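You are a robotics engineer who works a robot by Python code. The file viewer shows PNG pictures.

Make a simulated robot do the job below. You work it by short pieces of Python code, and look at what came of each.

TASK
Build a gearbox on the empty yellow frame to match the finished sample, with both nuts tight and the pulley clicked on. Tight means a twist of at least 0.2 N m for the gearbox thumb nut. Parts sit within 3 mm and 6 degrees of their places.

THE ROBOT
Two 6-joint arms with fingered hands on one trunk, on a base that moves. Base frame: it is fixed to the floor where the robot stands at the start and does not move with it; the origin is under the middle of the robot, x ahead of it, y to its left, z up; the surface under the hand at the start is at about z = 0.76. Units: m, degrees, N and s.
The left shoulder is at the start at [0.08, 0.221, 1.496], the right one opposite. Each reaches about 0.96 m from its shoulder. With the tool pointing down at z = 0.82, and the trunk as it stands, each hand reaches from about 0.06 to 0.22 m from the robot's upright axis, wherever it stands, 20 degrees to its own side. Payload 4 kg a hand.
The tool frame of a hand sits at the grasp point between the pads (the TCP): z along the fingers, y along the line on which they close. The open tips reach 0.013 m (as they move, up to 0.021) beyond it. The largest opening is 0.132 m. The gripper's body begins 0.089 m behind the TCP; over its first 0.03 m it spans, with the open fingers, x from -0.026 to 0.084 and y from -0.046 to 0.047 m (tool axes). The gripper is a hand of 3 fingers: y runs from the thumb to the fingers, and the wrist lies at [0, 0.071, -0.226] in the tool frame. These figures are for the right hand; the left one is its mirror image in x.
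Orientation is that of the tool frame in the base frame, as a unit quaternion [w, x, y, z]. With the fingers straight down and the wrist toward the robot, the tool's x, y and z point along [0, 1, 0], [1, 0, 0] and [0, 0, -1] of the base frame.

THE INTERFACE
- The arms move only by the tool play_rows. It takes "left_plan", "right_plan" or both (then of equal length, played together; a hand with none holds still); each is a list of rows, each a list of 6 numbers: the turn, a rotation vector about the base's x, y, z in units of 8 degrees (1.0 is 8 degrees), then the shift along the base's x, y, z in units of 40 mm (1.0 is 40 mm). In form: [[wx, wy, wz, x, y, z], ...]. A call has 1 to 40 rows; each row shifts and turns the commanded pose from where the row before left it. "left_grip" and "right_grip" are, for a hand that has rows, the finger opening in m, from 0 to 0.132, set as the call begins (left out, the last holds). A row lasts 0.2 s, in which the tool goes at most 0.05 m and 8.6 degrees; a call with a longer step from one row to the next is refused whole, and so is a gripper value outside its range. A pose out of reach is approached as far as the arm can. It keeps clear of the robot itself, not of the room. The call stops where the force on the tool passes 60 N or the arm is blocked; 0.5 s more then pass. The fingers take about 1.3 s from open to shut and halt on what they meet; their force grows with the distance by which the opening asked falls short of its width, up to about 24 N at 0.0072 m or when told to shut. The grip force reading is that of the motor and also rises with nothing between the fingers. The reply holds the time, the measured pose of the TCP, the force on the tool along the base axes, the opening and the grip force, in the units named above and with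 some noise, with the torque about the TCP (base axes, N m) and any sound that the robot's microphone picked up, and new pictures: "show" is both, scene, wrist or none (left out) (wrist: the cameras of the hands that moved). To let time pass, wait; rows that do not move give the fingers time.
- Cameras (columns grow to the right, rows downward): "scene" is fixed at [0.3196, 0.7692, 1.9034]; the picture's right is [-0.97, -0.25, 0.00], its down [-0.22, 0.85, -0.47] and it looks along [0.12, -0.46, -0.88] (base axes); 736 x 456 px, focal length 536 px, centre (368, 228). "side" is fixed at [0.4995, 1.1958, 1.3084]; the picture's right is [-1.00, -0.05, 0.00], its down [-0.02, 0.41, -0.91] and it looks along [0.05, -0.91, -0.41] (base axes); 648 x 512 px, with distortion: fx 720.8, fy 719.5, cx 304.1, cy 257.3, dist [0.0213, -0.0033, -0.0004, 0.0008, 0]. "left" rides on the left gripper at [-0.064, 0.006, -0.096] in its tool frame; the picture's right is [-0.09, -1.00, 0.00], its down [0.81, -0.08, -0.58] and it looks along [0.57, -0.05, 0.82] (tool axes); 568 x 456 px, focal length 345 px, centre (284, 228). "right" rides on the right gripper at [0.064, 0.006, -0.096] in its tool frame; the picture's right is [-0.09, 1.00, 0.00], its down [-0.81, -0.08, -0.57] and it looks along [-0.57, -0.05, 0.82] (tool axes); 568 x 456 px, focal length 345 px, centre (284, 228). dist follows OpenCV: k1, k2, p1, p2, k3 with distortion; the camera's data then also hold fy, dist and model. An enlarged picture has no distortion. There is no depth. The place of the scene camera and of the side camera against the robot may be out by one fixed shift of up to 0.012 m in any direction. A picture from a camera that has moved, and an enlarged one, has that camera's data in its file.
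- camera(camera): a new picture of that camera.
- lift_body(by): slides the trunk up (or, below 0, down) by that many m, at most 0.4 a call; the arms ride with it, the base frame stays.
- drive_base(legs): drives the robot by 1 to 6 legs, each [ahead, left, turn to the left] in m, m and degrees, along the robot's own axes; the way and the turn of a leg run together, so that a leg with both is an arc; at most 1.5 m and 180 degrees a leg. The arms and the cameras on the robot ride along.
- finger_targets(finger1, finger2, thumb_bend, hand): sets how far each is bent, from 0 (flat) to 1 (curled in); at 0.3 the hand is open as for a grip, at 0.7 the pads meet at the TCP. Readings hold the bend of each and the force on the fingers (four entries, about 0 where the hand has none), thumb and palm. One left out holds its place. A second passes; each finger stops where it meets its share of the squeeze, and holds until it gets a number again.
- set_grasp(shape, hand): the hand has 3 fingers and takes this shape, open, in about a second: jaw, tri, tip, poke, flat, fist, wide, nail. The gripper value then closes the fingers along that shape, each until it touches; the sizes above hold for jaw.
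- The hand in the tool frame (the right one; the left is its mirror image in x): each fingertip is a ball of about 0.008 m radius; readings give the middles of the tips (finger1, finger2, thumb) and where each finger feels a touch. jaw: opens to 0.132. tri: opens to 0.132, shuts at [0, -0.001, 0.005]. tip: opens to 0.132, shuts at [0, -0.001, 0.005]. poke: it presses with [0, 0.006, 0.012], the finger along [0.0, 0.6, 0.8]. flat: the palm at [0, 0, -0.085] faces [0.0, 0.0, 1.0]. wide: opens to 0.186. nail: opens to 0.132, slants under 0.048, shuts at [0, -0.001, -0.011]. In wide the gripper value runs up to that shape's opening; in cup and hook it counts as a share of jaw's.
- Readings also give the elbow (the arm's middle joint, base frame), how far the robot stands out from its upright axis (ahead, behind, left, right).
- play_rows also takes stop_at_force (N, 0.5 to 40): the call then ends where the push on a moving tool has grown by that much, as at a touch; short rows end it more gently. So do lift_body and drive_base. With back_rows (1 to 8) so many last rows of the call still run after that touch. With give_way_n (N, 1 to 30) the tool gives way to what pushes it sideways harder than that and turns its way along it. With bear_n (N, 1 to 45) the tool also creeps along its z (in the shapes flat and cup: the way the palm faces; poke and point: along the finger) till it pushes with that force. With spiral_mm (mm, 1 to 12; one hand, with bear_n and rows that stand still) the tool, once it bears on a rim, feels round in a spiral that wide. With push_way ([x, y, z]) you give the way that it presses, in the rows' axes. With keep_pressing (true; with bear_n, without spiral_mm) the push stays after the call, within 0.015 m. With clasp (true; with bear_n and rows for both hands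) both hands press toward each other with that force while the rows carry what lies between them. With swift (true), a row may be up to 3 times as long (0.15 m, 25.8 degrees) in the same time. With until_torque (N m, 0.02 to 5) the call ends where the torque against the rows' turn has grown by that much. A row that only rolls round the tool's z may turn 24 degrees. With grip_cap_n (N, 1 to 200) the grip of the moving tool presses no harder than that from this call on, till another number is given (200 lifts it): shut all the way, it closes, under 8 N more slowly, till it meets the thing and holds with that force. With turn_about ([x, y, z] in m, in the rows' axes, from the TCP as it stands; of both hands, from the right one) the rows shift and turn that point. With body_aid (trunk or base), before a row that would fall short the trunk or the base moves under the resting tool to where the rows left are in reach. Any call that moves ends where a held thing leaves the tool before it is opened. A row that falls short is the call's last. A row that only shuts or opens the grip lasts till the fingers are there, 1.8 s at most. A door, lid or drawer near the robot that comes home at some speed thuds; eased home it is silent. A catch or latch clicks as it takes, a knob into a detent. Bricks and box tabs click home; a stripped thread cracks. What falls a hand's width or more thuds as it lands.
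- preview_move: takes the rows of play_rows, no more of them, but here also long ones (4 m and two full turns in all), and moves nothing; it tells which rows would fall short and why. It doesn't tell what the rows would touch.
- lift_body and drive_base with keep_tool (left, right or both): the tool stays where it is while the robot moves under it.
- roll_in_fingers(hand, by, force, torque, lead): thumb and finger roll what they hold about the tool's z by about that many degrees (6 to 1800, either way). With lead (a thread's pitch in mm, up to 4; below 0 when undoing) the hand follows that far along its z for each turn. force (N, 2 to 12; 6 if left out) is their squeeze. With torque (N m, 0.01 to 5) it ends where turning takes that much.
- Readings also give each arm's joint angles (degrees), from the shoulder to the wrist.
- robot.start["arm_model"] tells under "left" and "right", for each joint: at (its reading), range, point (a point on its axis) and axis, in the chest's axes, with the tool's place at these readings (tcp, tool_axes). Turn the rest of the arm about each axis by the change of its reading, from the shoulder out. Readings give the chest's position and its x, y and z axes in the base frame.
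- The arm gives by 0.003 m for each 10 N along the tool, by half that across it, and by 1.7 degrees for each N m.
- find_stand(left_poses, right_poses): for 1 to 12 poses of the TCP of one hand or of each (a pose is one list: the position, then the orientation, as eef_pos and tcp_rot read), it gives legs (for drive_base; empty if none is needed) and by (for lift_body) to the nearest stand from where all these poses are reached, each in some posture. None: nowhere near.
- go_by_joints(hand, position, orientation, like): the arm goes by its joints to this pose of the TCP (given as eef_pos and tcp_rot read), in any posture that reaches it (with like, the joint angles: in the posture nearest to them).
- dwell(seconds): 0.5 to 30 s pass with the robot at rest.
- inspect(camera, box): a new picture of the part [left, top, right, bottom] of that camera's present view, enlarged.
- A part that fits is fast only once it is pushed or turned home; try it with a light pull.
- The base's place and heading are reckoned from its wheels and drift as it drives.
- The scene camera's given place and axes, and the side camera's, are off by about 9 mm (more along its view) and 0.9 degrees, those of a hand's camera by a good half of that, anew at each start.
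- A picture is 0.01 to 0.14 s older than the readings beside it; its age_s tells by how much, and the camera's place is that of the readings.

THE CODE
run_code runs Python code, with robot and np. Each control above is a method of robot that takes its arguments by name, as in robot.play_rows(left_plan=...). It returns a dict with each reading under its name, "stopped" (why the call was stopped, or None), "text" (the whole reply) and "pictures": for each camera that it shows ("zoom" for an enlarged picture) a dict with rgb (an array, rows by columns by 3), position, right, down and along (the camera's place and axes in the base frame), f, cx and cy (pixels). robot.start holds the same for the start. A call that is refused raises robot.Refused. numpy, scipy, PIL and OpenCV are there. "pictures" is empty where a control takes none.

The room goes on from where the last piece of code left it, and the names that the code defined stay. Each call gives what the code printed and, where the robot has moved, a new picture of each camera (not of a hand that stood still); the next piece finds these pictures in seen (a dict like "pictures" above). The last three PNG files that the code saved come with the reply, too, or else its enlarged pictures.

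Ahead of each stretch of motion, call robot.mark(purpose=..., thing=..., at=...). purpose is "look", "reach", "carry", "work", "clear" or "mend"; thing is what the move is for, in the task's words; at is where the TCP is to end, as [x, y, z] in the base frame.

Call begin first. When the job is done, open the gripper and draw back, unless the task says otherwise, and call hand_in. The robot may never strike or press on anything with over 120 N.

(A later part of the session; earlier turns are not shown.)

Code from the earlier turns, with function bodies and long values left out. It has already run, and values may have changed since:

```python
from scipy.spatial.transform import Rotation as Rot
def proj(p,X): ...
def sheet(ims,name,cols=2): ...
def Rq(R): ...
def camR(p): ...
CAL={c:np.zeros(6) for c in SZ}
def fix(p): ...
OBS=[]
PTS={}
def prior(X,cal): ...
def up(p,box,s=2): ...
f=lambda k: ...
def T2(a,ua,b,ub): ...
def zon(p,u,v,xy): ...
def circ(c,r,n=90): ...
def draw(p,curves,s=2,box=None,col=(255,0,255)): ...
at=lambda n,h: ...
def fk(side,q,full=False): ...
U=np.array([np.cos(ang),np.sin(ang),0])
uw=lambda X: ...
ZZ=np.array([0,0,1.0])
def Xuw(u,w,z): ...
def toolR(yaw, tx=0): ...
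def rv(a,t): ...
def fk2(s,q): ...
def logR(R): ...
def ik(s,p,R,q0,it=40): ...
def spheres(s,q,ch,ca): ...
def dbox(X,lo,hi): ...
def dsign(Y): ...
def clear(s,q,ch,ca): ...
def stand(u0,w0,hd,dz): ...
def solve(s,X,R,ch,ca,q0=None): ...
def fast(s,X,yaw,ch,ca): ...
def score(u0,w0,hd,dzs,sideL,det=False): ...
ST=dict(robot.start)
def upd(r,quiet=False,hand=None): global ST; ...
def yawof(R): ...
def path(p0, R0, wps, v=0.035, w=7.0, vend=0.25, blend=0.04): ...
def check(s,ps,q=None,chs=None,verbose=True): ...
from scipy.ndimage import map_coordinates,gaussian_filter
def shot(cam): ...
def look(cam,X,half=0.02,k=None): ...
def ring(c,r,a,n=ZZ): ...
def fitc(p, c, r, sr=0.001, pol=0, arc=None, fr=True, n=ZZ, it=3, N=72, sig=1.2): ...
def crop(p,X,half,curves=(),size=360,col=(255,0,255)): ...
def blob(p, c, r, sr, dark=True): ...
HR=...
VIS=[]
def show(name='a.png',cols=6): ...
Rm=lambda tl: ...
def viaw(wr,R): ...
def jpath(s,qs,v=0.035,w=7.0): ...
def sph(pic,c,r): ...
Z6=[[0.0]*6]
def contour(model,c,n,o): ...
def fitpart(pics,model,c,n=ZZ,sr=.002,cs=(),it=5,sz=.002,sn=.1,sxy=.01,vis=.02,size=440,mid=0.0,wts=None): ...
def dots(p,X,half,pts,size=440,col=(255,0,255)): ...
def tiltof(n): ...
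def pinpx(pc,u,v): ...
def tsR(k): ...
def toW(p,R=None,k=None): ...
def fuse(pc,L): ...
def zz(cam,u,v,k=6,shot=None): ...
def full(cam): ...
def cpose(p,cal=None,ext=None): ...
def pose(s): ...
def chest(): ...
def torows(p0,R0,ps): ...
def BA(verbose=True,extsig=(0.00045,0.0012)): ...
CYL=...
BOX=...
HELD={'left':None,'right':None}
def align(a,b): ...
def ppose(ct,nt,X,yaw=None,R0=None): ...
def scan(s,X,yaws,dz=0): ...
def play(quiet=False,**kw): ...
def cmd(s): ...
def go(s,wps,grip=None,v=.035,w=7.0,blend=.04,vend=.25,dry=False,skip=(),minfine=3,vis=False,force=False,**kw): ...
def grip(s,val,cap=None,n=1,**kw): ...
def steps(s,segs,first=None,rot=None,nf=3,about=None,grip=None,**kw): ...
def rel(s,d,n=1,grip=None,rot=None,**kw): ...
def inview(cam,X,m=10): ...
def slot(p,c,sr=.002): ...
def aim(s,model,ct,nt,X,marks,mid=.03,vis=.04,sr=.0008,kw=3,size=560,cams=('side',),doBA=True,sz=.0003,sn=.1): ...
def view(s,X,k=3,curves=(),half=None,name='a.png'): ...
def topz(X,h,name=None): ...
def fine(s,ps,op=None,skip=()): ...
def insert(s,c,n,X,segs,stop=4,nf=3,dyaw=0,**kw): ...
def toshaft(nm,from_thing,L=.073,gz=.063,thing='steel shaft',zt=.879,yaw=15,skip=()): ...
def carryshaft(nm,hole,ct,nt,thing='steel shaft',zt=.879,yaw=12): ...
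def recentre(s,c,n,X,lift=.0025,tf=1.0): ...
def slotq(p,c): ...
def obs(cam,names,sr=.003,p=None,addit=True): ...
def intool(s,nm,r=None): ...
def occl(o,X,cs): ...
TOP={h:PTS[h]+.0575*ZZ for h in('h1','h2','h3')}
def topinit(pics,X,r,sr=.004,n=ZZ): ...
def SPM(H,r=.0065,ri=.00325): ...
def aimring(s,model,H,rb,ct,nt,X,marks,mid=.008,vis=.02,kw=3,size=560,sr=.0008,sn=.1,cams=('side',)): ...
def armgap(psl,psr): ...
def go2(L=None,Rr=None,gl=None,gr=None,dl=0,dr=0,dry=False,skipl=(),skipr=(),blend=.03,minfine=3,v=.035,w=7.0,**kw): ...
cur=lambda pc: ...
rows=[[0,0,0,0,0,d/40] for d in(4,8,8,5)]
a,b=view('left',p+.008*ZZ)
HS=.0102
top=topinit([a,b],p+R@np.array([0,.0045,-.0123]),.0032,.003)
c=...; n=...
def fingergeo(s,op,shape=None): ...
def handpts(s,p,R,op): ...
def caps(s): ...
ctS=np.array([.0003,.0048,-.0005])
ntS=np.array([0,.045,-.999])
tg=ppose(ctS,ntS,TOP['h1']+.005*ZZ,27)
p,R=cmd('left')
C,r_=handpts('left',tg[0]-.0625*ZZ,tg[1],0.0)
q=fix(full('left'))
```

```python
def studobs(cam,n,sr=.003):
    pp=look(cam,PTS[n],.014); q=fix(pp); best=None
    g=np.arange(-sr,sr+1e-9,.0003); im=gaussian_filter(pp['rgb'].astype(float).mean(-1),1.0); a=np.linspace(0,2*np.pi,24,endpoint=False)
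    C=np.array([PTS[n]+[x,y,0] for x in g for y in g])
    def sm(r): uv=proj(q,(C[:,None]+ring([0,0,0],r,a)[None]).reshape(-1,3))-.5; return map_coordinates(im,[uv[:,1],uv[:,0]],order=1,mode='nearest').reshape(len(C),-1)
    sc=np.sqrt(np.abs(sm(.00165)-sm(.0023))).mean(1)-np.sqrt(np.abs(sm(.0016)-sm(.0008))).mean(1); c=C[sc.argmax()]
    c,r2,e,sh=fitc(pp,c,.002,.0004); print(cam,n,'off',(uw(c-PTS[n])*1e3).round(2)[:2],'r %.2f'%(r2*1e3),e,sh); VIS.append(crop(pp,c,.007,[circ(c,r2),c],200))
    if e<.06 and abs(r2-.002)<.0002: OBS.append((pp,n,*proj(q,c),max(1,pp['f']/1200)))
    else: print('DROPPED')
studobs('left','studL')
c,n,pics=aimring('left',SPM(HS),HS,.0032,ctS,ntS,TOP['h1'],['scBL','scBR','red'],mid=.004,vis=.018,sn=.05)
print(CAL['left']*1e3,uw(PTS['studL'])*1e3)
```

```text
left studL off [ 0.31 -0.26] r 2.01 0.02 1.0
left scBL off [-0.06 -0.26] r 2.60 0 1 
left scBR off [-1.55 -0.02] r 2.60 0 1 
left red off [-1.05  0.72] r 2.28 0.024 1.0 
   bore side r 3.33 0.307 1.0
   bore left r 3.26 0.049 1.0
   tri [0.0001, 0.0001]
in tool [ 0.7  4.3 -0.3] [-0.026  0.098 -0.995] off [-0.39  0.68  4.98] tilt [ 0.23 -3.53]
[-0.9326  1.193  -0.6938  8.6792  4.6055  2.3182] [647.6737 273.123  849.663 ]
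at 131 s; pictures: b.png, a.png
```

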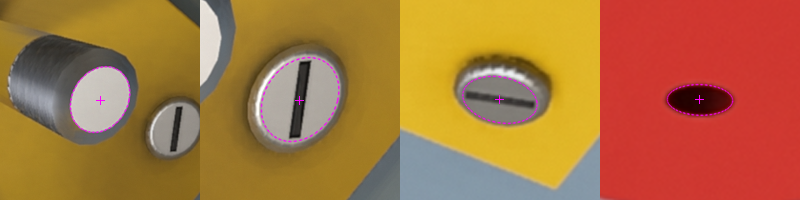

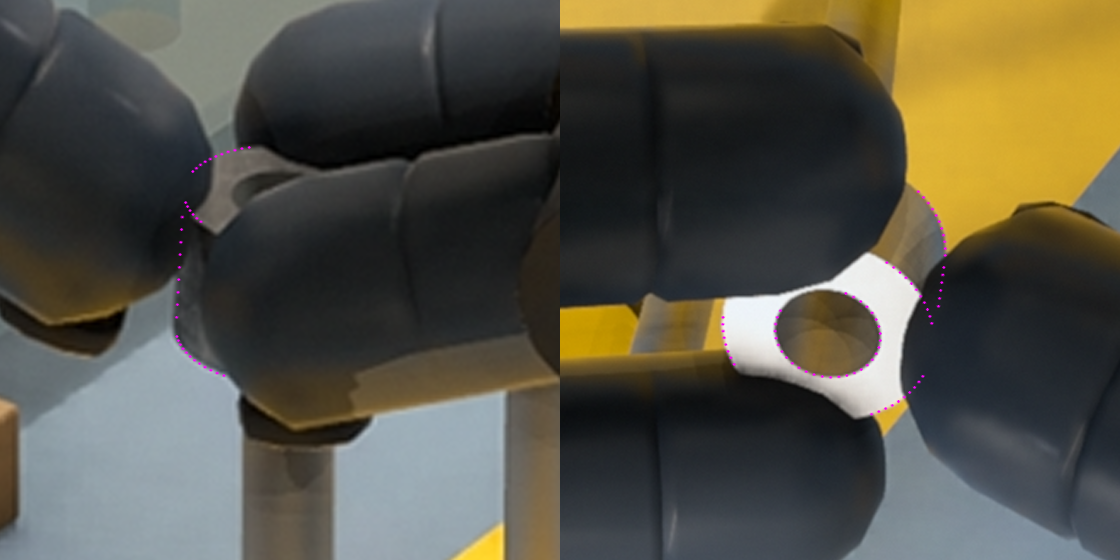

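```python
import inspect as _i
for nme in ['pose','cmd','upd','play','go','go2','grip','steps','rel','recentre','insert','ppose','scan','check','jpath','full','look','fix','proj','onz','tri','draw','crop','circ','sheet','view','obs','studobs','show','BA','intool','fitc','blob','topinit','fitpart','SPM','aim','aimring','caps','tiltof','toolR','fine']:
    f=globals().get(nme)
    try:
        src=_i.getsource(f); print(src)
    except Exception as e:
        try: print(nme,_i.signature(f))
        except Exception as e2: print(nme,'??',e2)
print(CYL); print(BOX); print(HELD)
print({k:np.round(uw(v)*1000,1) for k,v in TOP.items()})
```

```text
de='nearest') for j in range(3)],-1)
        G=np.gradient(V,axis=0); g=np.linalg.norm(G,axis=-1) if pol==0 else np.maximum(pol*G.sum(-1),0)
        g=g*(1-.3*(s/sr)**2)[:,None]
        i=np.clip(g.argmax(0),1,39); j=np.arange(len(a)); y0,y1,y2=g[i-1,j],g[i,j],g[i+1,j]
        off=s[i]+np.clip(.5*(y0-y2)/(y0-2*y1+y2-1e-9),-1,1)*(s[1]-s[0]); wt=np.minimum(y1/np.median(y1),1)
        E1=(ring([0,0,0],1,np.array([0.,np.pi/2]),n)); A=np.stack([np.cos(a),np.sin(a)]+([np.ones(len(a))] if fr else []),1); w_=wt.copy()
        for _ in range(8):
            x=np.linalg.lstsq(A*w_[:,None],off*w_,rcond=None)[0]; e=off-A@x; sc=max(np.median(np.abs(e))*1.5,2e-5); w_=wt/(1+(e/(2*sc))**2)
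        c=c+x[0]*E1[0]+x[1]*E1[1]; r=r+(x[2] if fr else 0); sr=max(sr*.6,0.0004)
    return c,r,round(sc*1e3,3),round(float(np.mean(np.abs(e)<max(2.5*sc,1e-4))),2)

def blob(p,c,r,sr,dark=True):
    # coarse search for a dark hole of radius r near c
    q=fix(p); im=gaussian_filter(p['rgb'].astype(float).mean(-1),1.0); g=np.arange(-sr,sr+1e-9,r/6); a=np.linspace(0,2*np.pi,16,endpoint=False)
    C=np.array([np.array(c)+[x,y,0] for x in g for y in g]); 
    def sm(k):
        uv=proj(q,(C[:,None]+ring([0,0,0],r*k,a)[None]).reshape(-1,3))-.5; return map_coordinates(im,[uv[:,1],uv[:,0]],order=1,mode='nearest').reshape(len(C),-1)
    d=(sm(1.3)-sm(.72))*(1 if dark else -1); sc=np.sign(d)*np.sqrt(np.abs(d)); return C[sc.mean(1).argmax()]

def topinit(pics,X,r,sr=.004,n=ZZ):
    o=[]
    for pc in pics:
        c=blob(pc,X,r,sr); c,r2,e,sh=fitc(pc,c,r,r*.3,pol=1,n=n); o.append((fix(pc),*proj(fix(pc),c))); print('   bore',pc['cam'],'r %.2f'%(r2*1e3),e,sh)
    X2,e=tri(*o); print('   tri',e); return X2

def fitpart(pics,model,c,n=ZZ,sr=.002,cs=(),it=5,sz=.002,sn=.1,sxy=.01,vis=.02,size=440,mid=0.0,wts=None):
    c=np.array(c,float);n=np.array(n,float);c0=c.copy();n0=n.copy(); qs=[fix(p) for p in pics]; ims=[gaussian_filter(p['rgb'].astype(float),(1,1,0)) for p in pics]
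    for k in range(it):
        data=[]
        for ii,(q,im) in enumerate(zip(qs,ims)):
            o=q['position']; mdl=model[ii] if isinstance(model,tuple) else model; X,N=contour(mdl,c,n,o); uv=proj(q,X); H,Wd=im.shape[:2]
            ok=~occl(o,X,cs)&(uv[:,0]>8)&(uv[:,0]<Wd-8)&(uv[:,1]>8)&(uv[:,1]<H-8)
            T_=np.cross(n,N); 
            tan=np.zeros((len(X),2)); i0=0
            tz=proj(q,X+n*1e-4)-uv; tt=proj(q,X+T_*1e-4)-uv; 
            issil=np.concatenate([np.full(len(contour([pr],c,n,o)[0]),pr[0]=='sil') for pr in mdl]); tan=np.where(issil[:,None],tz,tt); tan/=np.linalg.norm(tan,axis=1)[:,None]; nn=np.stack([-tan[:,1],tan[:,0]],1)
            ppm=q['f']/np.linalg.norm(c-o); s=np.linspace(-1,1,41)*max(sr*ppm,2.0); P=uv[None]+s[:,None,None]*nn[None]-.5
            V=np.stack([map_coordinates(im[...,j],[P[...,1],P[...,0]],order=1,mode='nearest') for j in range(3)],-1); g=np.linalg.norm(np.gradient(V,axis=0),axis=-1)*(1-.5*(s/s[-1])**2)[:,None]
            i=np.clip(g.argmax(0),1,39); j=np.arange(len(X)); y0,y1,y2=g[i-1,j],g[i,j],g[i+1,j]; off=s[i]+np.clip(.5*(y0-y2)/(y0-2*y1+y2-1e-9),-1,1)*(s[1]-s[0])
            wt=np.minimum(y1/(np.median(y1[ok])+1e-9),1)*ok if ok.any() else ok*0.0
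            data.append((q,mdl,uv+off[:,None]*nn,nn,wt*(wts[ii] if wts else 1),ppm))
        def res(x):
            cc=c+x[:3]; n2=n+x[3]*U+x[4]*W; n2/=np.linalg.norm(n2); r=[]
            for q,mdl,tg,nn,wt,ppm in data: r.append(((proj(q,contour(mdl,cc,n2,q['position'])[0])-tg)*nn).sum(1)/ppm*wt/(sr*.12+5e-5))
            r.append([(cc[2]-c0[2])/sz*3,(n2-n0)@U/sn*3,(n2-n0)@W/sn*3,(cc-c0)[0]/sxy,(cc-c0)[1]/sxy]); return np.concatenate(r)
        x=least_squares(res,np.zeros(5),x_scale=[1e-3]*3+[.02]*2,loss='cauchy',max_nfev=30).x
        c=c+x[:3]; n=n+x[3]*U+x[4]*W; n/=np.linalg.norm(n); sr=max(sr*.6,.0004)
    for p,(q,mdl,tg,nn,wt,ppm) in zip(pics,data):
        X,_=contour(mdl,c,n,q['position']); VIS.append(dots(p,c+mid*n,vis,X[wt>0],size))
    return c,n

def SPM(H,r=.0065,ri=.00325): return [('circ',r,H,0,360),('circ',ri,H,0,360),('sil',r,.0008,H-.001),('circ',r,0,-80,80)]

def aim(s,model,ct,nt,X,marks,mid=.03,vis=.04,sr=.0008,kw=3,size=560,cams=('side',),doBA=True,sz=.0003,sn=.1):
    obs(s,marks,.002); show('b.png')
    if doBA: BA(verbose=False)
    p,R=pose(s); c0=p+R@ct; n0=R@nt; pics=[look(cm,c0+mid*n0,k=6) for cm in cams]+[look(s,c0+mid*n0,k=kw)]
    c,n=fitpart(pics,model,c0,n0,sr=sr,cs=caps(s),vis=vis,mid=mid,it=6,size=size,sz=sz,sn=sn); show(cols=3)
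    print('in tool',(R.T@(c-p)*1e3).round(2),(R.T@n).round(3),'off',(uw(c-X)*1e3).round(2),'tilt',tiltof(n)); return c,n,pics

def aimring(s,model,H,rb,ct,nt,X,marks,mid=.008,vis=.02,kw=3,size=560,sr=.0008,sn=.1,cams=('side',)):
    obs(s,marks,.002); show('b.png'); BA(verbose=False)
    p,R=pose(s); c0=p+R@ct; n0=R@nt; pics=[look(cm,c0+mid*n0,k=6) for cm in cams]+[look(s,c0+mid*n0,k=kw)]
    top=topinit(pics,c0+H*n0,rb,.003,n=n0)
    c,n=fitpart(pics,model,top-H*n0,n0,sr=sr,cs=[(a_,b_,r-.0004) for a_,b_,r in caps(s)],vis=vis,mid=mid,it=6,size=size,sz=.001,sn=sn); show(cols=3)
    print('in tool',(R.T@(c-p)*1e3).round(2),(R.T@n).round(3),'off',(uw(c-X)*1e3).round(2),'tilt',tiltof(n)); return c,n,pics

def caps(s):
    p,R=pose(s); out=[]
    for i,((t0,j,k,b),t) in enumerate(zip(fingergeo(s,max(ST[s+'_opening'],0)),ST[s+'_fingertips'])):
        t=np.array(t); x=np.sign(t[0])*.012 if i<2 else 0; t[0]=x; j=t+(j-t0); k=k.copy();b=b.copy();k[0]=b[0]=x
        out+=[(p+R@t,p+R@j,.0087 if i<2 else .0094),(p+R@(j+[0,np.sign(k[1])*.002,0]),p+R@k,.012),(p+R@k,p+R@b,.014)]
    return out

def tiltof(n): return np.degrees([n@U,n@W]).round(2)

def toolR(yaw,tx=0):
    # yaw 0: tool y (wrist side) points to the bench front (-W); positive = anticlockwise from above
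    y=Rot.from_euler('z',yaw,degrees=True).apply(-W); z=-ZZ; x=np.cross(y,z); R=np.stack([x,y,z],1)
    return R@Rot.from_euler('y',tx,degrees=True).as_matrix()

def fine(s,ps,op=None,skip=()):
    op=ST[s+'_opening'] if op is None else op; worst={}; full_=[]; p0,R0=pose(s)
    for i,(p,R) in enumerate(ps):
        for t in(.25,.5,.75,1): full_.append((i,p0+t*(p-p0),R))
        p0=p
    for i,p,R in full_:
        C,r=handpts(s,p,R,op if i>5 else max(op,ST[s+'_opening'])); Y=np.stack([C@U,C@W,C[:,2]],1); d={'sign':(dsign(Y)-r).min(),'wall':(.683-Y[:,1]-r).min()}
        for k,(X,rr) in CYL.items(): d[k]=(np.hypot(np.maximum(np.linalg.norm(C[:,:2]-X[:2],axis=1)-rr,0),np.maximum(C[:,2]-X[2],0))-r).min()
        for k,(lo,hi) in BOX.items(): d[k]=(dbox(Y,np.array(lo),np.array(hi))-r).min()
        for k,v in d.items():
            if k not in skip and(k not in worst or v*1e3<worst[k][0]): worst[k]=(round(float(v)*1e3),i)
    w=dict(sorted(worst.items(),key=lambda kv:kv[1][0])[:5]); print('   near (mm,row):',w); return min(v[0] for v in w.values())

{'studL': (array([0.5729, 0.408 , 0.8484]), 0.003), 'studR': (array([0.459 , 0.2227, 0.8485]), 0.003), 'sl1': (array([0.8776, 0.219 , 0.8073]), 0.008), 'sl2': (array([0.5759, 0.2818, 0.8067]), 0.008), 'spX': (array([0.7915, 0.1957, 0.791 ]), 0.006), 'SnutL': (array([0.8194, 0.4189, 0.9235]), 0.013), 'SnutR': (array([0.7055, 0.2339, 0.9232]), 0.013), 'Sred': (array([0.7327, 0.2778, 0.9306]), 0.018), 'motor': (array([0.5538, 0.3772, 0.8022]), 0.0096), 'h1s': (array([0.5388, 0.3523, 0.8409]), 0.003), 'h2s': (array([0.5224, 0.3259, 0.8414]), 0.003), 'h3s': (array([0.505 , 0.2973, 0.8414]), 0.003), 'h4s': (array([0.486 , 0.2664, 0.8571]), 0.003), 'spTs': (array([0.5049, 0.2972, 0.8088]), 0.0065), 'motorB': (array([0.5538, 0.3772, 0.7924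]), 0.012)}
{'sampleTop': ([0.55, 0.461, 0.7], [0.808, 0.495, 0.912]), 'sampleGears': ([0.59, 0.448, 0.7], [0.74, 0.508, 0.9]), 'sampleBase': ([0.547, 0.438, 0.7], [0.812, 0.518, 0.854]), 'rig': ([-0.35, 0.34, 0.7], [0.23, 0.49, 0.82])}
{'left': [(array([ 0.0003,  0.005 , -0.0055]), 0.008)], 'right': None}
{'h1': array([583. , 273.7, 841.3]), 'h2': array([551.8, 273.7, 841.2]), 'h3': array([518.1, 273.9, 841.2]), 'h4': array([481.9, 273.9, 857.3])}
at 131 s; pictures: none, as the robot has not moved
```

```python
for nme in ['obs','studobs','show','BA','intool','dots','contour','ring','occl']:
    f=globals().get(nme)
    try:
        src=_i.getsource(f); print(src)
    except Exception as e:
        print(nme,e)
print({k:np.round(uw(v)*1000,1).tolist() for k,v in PTS.items()})
print(HR)
```

```text
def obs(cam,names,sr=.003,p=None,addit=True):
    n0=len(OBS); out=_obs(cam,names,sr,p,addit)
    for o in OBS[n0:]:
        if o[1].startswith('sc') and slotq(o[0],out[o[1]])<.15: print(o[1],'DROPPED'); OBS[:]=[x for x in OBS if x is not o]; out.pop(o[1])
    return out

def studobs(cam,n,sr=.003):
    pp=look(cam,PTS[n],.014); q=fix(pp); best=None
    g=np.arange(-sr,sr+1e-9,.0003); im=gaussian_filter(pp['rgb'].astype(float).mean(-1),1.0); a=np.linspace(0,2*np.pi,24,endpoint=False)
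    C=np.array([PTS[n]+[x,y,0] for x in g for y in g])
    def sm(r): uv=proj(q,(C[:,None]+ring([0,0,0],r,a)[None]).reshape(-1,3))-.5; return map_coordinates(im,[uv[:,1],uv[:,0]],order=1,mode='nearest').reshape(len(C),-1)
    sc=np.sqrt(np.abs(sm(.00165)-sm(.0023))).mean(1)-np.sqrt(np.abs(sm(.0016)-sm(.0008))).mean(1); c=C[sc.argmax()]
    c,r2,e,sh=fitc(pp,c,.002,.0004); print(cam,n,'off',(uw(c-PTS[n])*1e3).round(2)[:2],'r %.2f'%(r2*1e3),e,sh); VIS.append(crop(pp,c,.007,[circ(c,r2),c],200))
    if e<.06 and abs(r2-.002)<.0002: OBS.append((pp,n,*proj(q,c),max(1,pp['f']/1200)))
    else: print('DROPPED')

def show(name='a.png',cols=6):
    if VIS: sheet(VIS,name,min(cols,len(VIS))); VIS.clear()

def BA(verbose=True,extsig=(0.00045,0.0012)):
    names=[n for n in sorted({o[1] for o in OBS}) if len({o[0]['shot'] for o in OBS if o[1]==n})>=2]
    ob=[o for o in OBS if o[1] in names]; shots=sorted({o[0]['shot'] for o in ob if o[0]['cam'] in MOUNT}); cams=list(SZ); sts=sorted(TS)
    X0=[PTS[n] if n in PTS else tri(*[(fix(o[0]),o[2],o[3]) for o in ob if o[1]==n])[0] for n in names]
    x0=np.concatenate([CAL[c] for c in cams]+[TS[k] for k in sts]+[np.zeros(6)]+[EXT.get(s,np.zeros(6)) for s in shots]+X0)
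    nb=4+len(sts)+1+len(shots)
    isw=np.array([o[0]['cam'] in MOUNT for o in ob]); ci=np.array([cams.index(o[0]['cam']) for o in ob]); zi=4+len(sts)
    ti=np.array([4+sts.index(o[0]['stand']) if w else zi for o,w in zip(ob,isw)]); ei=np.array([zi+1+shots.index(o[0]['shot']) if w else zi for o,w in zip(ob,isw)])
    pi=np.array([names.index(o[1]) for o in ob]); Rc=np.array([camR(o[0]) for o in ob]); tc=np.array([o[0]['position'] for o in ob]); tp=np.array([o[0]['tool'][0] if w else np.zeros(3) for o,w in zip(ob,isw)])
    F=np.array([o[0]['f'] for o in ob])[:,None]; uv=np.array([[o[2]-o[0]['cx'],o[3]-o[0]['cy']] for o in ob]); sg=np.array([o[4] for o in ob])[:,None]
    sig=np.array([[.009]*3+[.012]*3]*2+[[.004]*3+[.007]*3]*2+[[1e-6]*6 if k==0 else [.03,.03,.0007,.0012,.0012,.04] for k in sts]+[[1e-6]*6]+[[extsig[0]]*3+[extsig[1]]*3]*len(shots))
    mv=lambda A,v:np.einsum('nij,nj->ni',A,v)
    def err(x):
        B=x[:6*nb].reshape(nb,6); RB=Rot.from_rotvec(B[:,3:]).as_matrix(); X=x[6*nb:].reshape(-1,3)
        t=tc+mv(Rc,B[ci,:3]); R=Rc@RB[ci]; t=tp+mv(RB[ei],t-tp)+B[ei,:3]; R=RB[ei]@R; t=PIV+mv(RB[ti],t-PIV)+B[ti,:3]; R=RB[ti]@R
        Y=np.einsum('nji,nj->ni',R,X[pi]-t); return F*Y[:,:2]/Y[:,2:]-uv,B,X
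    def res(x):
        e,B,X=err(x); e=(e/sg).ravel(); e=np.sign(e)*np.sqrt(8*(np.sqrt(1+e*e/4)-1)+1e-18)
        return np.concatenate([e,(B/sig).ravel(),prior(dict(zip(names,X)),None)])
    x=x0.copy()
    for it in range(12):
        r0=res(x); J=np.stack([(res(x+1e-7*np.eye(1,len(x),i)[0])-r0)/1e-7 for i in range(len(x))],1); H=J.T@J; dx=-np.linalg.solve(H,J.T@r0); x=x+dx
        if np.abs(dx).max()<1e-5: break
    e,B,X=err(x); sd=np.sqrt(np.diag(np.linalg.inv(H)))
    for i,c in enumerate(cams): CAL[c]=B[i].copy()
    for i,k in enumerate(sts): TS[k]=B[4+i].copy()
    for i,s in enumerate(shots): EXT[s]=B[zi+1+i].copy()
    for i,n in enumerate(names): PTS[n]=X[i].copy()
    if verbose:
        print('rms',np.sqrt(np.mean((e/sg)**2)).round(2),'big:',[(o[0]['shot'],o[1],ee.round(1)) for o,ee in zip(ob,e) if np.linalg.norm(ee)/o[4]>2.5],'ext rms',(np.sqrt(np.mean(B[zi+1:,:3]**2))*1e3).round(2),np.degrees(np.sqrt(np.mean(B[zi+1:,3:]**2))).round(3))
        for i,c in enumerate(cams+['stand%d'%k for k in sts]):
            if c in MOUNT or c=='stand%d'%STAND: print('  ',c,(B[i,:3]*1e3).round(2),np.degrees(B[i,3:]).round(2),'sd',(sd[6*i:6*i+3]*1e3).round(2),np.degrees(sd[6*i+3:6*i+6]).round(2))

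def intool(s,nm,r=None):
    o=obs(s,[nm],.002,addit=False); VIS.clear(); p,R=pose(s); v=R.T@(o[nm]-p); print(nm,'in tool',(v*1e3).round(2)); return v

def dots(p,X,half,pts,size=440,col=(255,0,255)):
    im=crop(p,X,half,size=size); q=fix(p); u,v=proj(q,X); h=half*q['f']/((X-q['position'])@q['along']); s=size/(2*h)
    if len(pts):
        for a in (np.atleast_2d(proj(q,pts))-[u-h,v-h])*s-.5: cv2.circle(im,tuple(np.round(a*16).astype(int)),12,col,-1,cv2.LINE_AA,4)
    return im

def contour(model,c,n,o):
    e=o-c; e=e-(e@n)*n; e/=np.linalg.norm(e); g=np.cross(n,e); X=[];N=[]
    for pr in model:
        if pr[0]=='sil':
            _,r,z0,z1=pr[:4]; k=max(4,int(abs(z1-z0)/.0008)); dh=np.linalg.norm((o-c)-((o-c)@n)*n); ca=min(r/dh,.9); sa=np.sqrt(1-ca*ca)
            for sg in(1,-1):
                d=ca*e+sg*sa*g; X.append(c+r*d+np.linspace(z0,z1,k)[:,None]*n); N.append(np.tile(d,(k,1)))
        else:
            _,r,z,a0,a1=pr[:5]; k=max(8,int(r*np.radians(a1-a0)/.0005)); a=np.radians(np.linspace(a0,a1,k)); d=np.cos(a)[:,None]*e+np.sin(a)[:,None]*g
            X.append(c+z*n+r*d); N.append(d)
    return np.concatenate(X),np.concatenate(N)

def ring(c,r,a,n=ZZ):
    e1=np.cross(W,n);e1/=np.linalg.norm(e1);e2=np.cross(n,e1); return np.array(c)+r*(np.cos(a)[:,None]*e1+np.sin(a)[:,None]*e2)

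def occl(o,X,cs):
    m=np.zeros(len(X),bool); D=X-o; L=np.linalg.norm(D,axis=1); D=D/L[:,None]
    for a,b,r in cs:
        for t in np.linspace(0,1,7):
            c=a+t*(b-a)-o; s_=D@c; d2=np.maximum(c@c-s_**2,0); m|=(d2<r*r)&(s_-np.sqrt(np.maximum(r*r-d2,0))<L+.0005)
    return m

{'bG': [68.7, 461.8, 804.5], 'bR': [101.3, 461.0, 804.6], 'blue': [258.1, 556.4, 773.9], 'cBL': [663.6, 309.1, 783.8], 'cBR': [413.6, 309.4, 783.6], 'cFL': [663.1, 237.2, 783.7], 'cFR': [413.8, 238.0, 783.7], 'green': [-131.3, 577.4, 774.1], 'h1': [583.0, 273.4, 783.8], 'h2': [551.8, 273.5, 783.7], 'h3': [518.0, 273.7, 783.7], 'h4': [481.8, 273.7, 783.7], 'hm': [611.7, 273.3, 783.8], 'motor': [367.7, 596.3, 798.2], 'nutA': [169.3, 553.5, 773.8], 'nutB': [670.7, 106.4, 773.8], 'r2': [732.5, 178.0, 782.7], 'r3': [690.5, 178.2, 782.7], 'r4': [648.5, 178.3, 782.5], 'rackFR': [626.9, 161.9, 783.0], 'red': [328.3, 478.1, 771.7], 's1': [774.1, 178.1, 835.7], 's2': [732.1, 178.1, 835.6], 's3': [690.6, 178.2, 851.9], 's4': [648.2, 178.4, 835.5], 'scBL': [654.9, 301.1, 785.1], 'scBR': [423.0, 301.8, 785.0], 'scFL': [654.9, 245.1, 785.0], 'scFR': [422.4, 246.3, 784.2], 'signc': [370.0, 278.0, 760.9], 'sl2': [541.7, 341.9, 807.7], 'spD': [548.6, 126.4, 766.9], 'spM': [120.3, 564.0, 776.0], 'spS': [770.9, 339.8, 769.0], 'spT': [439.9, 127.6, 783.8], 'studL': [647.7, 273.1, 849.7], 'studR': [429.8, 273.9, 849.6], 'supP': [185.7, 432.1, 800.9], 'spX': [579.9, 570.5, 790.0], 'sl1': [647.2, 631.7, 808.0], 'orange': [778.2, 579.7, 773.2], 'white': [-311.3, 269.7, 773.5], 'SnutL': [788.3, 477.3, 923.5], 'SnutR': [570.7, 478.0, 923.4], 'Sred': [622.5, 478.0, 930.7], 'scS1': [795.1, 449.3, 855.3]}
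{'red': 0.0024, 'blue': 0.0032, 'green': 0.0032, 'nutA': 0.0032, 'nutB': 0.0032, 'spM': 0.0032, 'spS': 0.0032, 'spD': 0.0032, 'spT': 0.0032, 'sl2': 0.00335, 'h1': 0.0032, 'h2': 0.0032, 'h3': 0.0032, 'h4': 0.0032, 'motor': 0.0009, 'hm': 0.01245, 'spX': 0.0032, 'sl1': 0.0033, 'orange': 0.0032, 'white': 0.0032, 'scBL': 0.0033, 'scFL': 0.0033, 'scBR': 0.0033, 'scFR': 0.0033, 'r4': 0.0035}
at 131 s; pictures: none, as the robot has not moved
```

```python
a=full('side'); b=full('left'); s_=full('scene')
sheet([a,b,s_],'c.png',2)
c,n,pics=aimring('left',SPM(HS),HS,.00325,ctS,ntS,TOP['h1'],['scFL','scBL','sl2'],mid=.003,size=560)
print(ST['left_finger forces'],ST['left_opening'],ST['left_fingertips'])
```

```text
scFL not in view
left scBL off [-0.02 -0.02] r 2.60 0 1 
sl2 not in view
   bore side r 3.36 0.276 1.0
   bore left r 3.26 0.047 1.0
   tri [0.0001, 0.0001]
in tool [ 0.7   4.29 -0.31] [-0.027  0.1   -0.995] off [-0.39  0.69  4.99] tilt [ 0.21 -3.63]
[3.6, 2.7, 0.0, 0.0, 4.1, 0.1] 0.0012 [[-0.0121, 0.0091, -0.0112], [0.0127, 0.0087, -0.0112], [-0.0002, -0.0097, -0.0127]]
at 131 s; pictures: c.png, b.png, a.png
```

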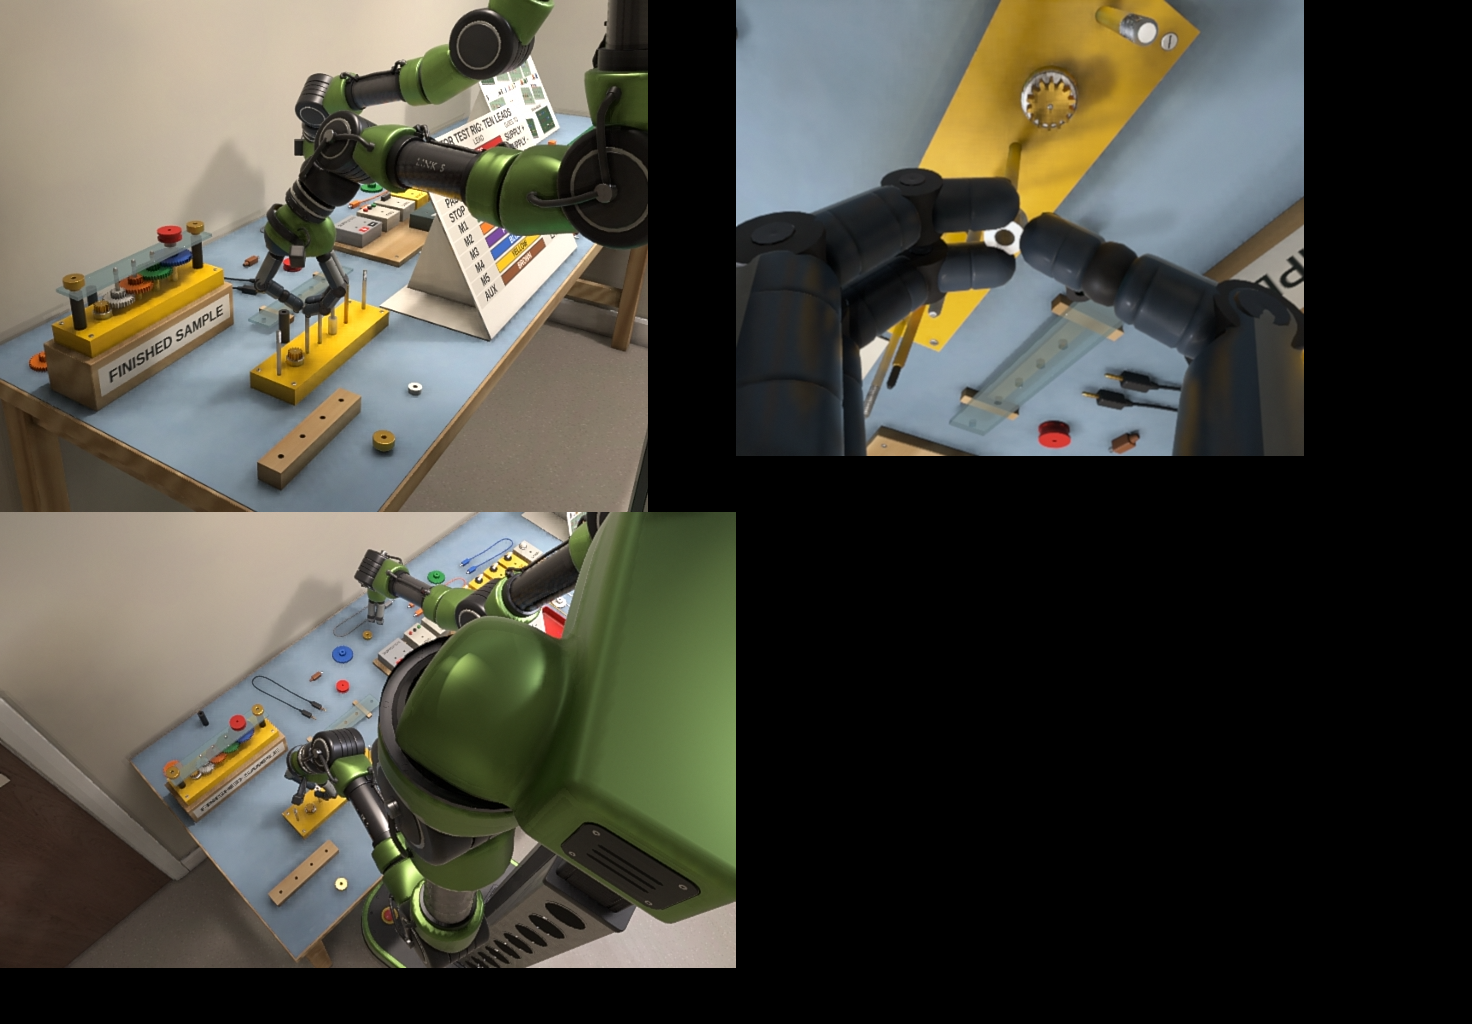

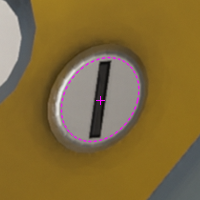

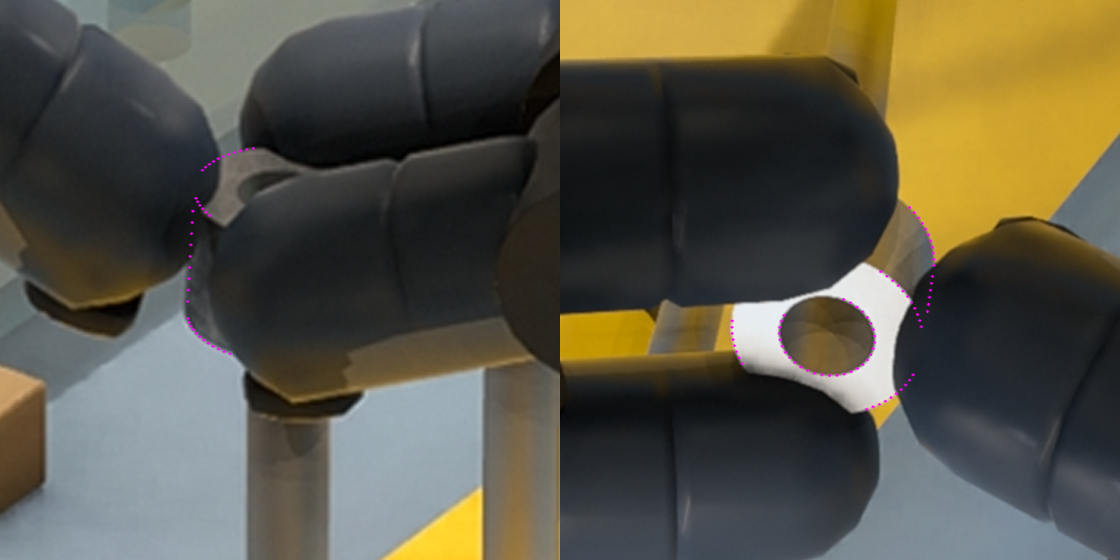

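```python
robot.mark(purpose='carry',thing='short spacer onto the first shaft',at=[float(x) for x in Xuw(.5847,.277,.785)])
n2=n+ (ZZ-n)*0.3; n2/=np.linalg.norm(n2)
r=insert('left',c,n2,TOP['h1']-0.0003*U,[(-3,2),(-9,4)],stop=3,nf=2)
a,b=view('left',TOP['h1'],k=3)
```

```text
t=132.8 l uwz [584.2 277.2 834. ] yaw 27.1 tilt [1.2  4.84] F [-1.1 -0.7  0.6] T [-0.03  0.02 -0.01] op 0.0012 g 4.6 ff [3.6, 2.8, 0.0, 0.0, 4.3, 0.1] stop: None
    left_touch: [[-0.0066, 0.006, -0.0105], [0.0055, 0.0061, -0.0111], [-0.0016, -0.0025, -0.0127]] | right_touch: [[0.0066, 0.0075, 0.0051], [-0.0047, 0.0068, 0.0039], [0.0024, -0.0013, 0.0046]] | left joints allow a turn about the tool's z of: [30.0, -80.0]
   meas-cmd [-1.1  0.4  0.6]
   part end vs place [ 0.3  0.4 -7. ]
at 133 s; pictures: scene, left, side, a.png
```

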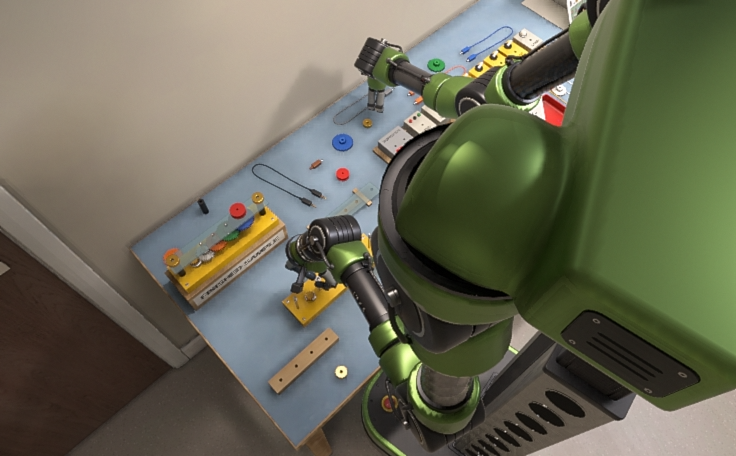

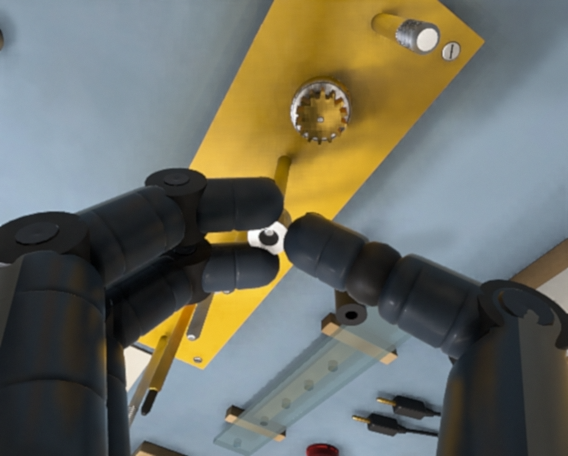

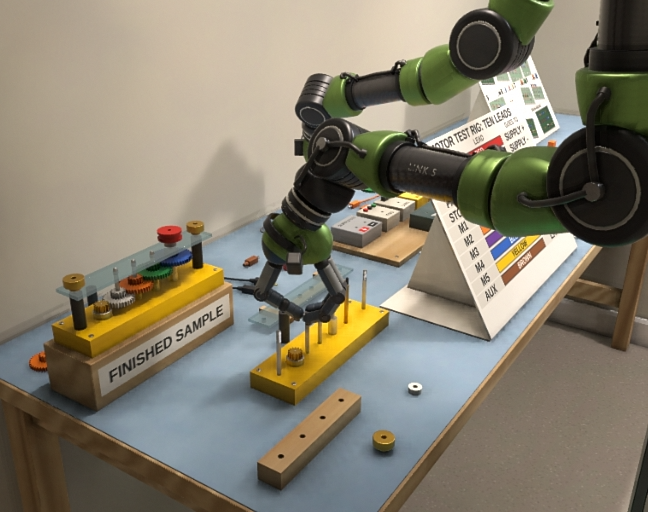

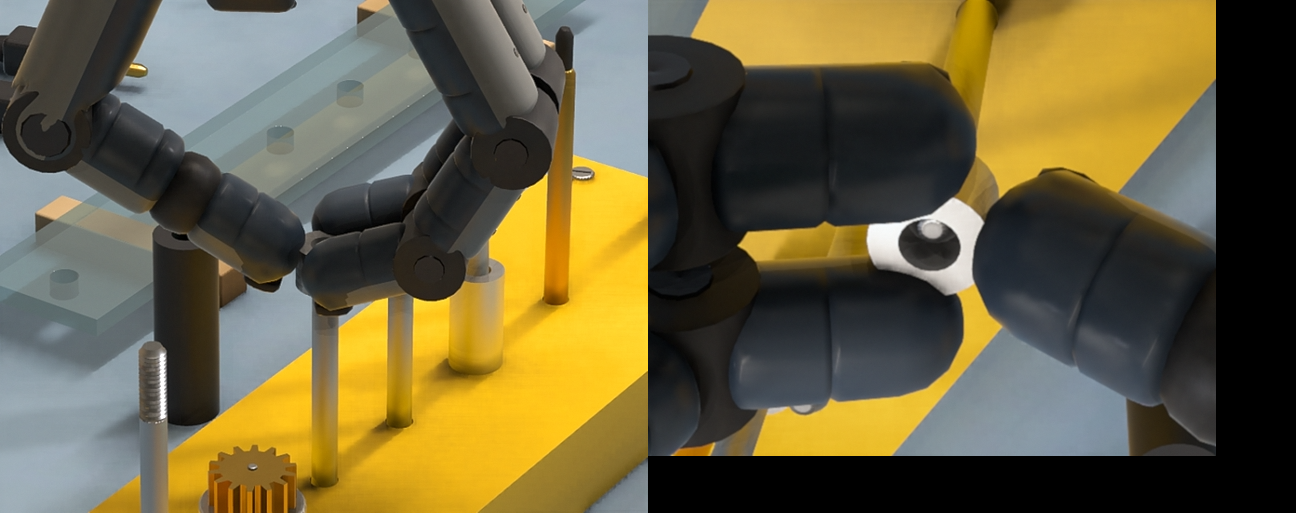

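```python
p,R=cmd('left'); pm,Rm=pose('left'); ctS=np.array([.0007,.0043,-.0003]); cc=pm+Rm@ctS
print(uw(cc)*1e3)
HELD['left']=None
for dy in (0,-7,-14,-20):
    Rz=Rot.from_euler('z',dy,degrees=True).as_matrix()
    ps=[]
    for t in np.linspace(0.1,1,10):
        Rt=Rot.from_euler('z',dy*min(1,2*t),degrees=True).as_matrix()
        ps.append((cc+Rt@(pm-cc)-ZZ*0.050*t,Rt@Rm))
    print(dy); check('left',ps); fine('left',ps,0.0012,skip=('h1s',)); fine('left',ps[-1:]*8,0.018,skip=('h1s',))
```

```text
[582.9952 274.0013 834.2918]
0
left 10 rows; unreachable [] clear {'sign': (0.121, 9), 'sample': (0.107, 9), 'wall': (0.355, 9), 'col': (0.028, 0)} 
   q end [ -24.  -12.    0.   91.  -28.  -55. -127.] J4min 91 J6 -62..-55 |J7|max 132
   near (mm,row): {'motorB': (1, 9), 'motor': (3, 9), 'h2s': (3, 9), 'spTs': (27, 7), 'h3s': (29, 7)}
   near (mm,row): {'h2s': (4, 0), 'motorB': (6, 0), 'motor': (9, 7), 'spTs': (27, 7), 'h3s': (30, 0)}
-7
left 10 rows; unreachable [] clear {'sign': (0.124, 0), 'sample': (0.106, 9), 'wall': (0.354, 0), 'col': (0.028, 4)} 
   q end [ -23.  -13.    0.   91.  -25.  -51. -136.] J4min 91 J6 -61..-51 |J7|max 138
   near (mm,row): {'motorB': (-1, 9), 'motor': (1, 8), 'h2s': (4, 1), 'studL': (28, 9), 'spTs': (30, 9)}
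   near (mm,row): {'h2s': (6, 7), 'motorB': (6, 7), 'motor': (7, 0), 'studL': (28, 0), 'spTs': (31, 7)}
-14
left 10 rows; unreachable [] clear {'sign': (0.125, 0), 'sample': (0.106, 9), 'wall': (0.354, 9), 'col': (0.026, 4)} 
   q end [ -22.  -13.    0.   92.  -20.  -48. -145.] J4min 92 J6 -60..-48 |J7|max 147
   near (mm,row): {'motorB': (-2, 9), 'motor': (0, 9), 'h2s': (5, 0), 'studL': (27, 9), 'h3s': (32, 0)}
   near (mm,row): {'motorB': (4, 7), 'motor': (5, 0), 'h2s': (8, 7), 'studL': (27, 7), 'sl2': (34, 7)}
-20
left 10 rows; unreachable [] clear {'sign': (0.126, 0), 'sample': (0.106, 9), 'wall': (0.354, 9), 'col': (0.024, 4)} 
   q end [ -21.  -13.    0.   92.  -16.  -46. -154.] J4min 92 J6 -60..-46 |J7|max 156
   near (mm,row): {'motorB': (-3, 9), 'motor': (-1, 9), 'h2s': (5, 0), 'studL': (26, 9), 'sl2': (28, 9)}
   near (mm,row): {'motorB': (2, 7), 'motor': (3, 0), 'h2s': (9, 0), 'studL': (26, 7), 'sl2': (28, 7)}
at 133 s; pictures: none, as the robot has not moved
```

```python
r=steps('left',[(-40,8),(-10,4)],first=(0,-0.3),stop_at_force=3)
a,b=view('left',PTS['h1']+[0,0,.005],k=3)
```

```text
t=135.8 l uwz [584.9 276.4 782.2] yaw 27.1 tilt [1.2  4.84] F [-0.6  0.2  1.1] T [-0.05  0.02  0.02] op 0.0012 g 4.6 ff [3.7, 3.4, 0.0, 0.1, 4.2, 0.1] stop: None
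    left_touch: [[-0.0058, 0.0053, -0.011], [0.0055, 0.006, -0.0092], [-0.0011, -0.0015, -0.012]] | right_touch: [[0.0071, 0.0083, 0.005], [-0.0052, 0.0074, 0.0042], [0.0022, -0.0004, 0.006]] | left joints allow a turn about the tool's z of: [30.0, -110.0]
   meas-cmd [-0.1 -0.3 -1.4]
at 136 s; pictures: scene, left, side, a.png
```

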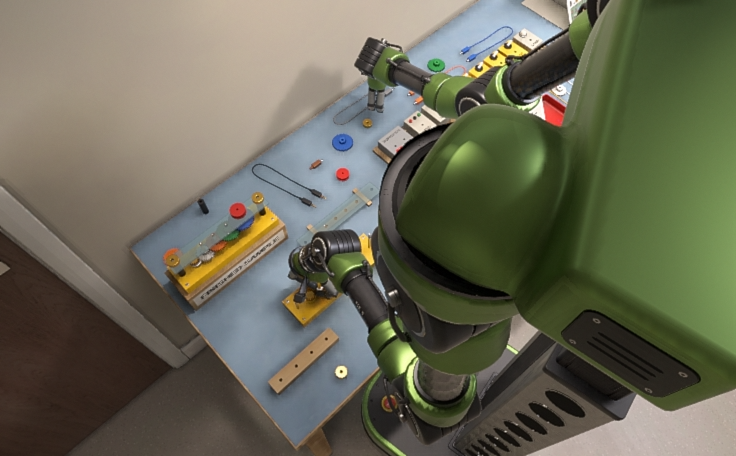

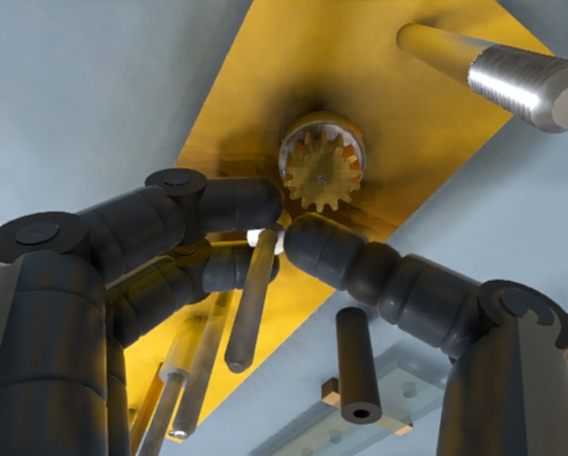

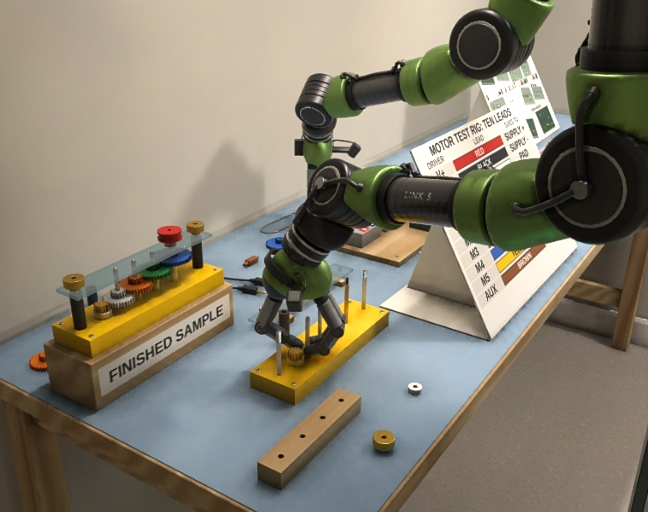

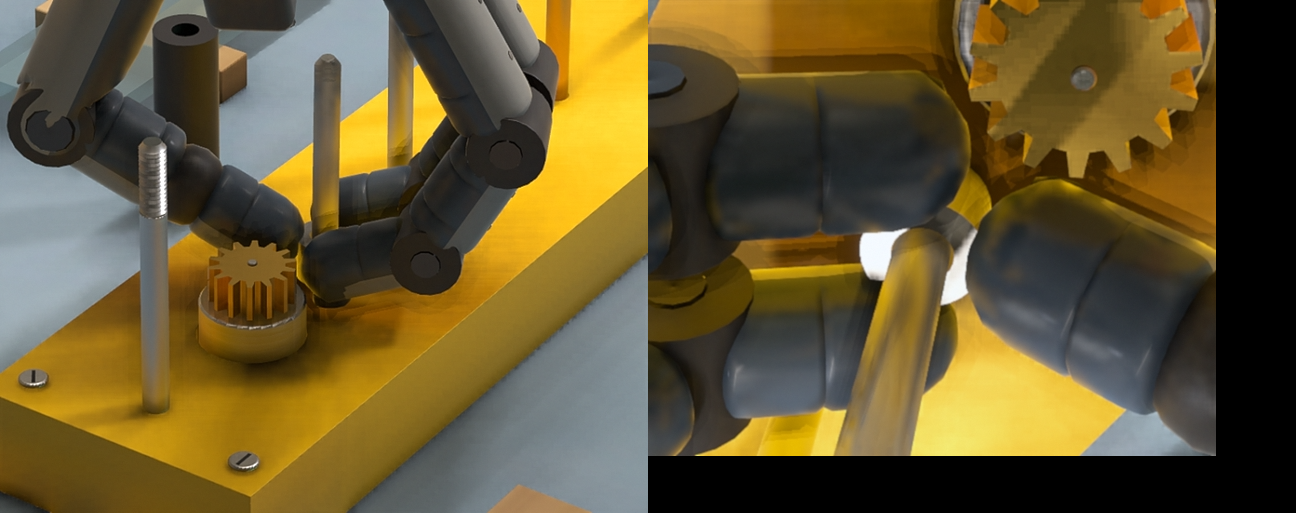

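```python
CYL['spSs']=(PTS['h1']+[0,0,.0102],.0065)
robot.mark(purpose='clear',thing='short spacer',at=[float(x) for x in Xuw(.86,.36,.96)])
grip('left',0.018)
ctM=np.array([.0005,.0055,.0177]); ntM=np.array([0,.05,-1.]); ntM/=np.linalg.norm(ntM)
HELD['right']=[(ctM-[0,0,.005],.008)]
pM,RM=ppose(ctM,ntM,TOP['h2']+[0,0,.006],yaw=3)
pl,Rl=cmd('left')
Lw=[(pl+[0,0,.075],Rl),(pl+[0,0,.11]+.01*U,Rl),(Xuw(.70,.30,.94),toolR(35)),(Xuw(.86,.36,.97),toolR(45))]
Rw=[(Xuw(.135,.564,.85),toolR(-53)),(Xuw(.2,.56,.9),toolR(-48)),(Xuw(.40,.48,.955),toolR(-25)),(Xuw(.50,.37,.945),toolR(-10)),(pM+[0,0,.04],RM),(pM,RM)]
P=go2(Lw,Rw,dl=0,dr=3,dry=True,skipl=('h1s','spSs'),skipr=('h2s',))
```

```text
t=136.8 l uwz [583.9 276.  784.5] yaw 27.1 tilt [1.24 4.73] F [-0.8  0.2  3.2] T [-0.03  0.02  0.01] op 0.0196 g 0.1 ff [0.0, 0.0, 0.0, 0.0, 2.8, 0.0] stop: None
    left_mean force: [-0.41, -0.01, 1.26] | left_touch: [-, -, [0.0048, -0.0168, -0.0018]] | right_mean force: [-0.14, 0.35, -0.2] | right_touch: [[0.0071, 0.0071, 0.0051], [-0.0053, 0.0071, 0.0049], [0.0014, -0.0004, 0.0051]] | left joints allow a turn about the tool's z of: [30.0, -110.0]
   tips [[-11.8, 16.2, -11.3], [12.3, 16.5, -10.7], [-0.5, -19.9, -12.7]]
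left 14 rows; unreachable [] clear {'sign': (0.12, 0), 'sample': (0.112, 0), 'wall': (0.282, 13), 'col': (0.016, 5)} 
   q end [  17.    4.    0.  105.  -12.  -71. -162.] J4min 94 J6 -71..-57 |J7|max 162
   near (mm,row): {'h2s': (4, 0), 'motorB': (7, 0), 'motor': (9, 0), 'spTs': (26, 0), 'h3s': (30, 0)}
right 21 rows; unreachable [] clear {'sign': (0.051, 1), 'sample': (0.096, 15), 'wall': (0.078, 0), 'col': (0.072, 19)} 
   q end [ -52.    4.    0.   88.  -33.  -73. -117.] J4min 56 J6 -82..-57 |J7|max 125
   near (mm,row): {'h1s': (16, 20), 'h3s': (18, 20), 'rig': (36, 0), 'spTs': (43, 20), 'h4s': (46, 20)}
   rows 24 gap between arms (0.076, 22)
   ok every row is in reach
left
at 137 s; pictures: scene, left, side
```

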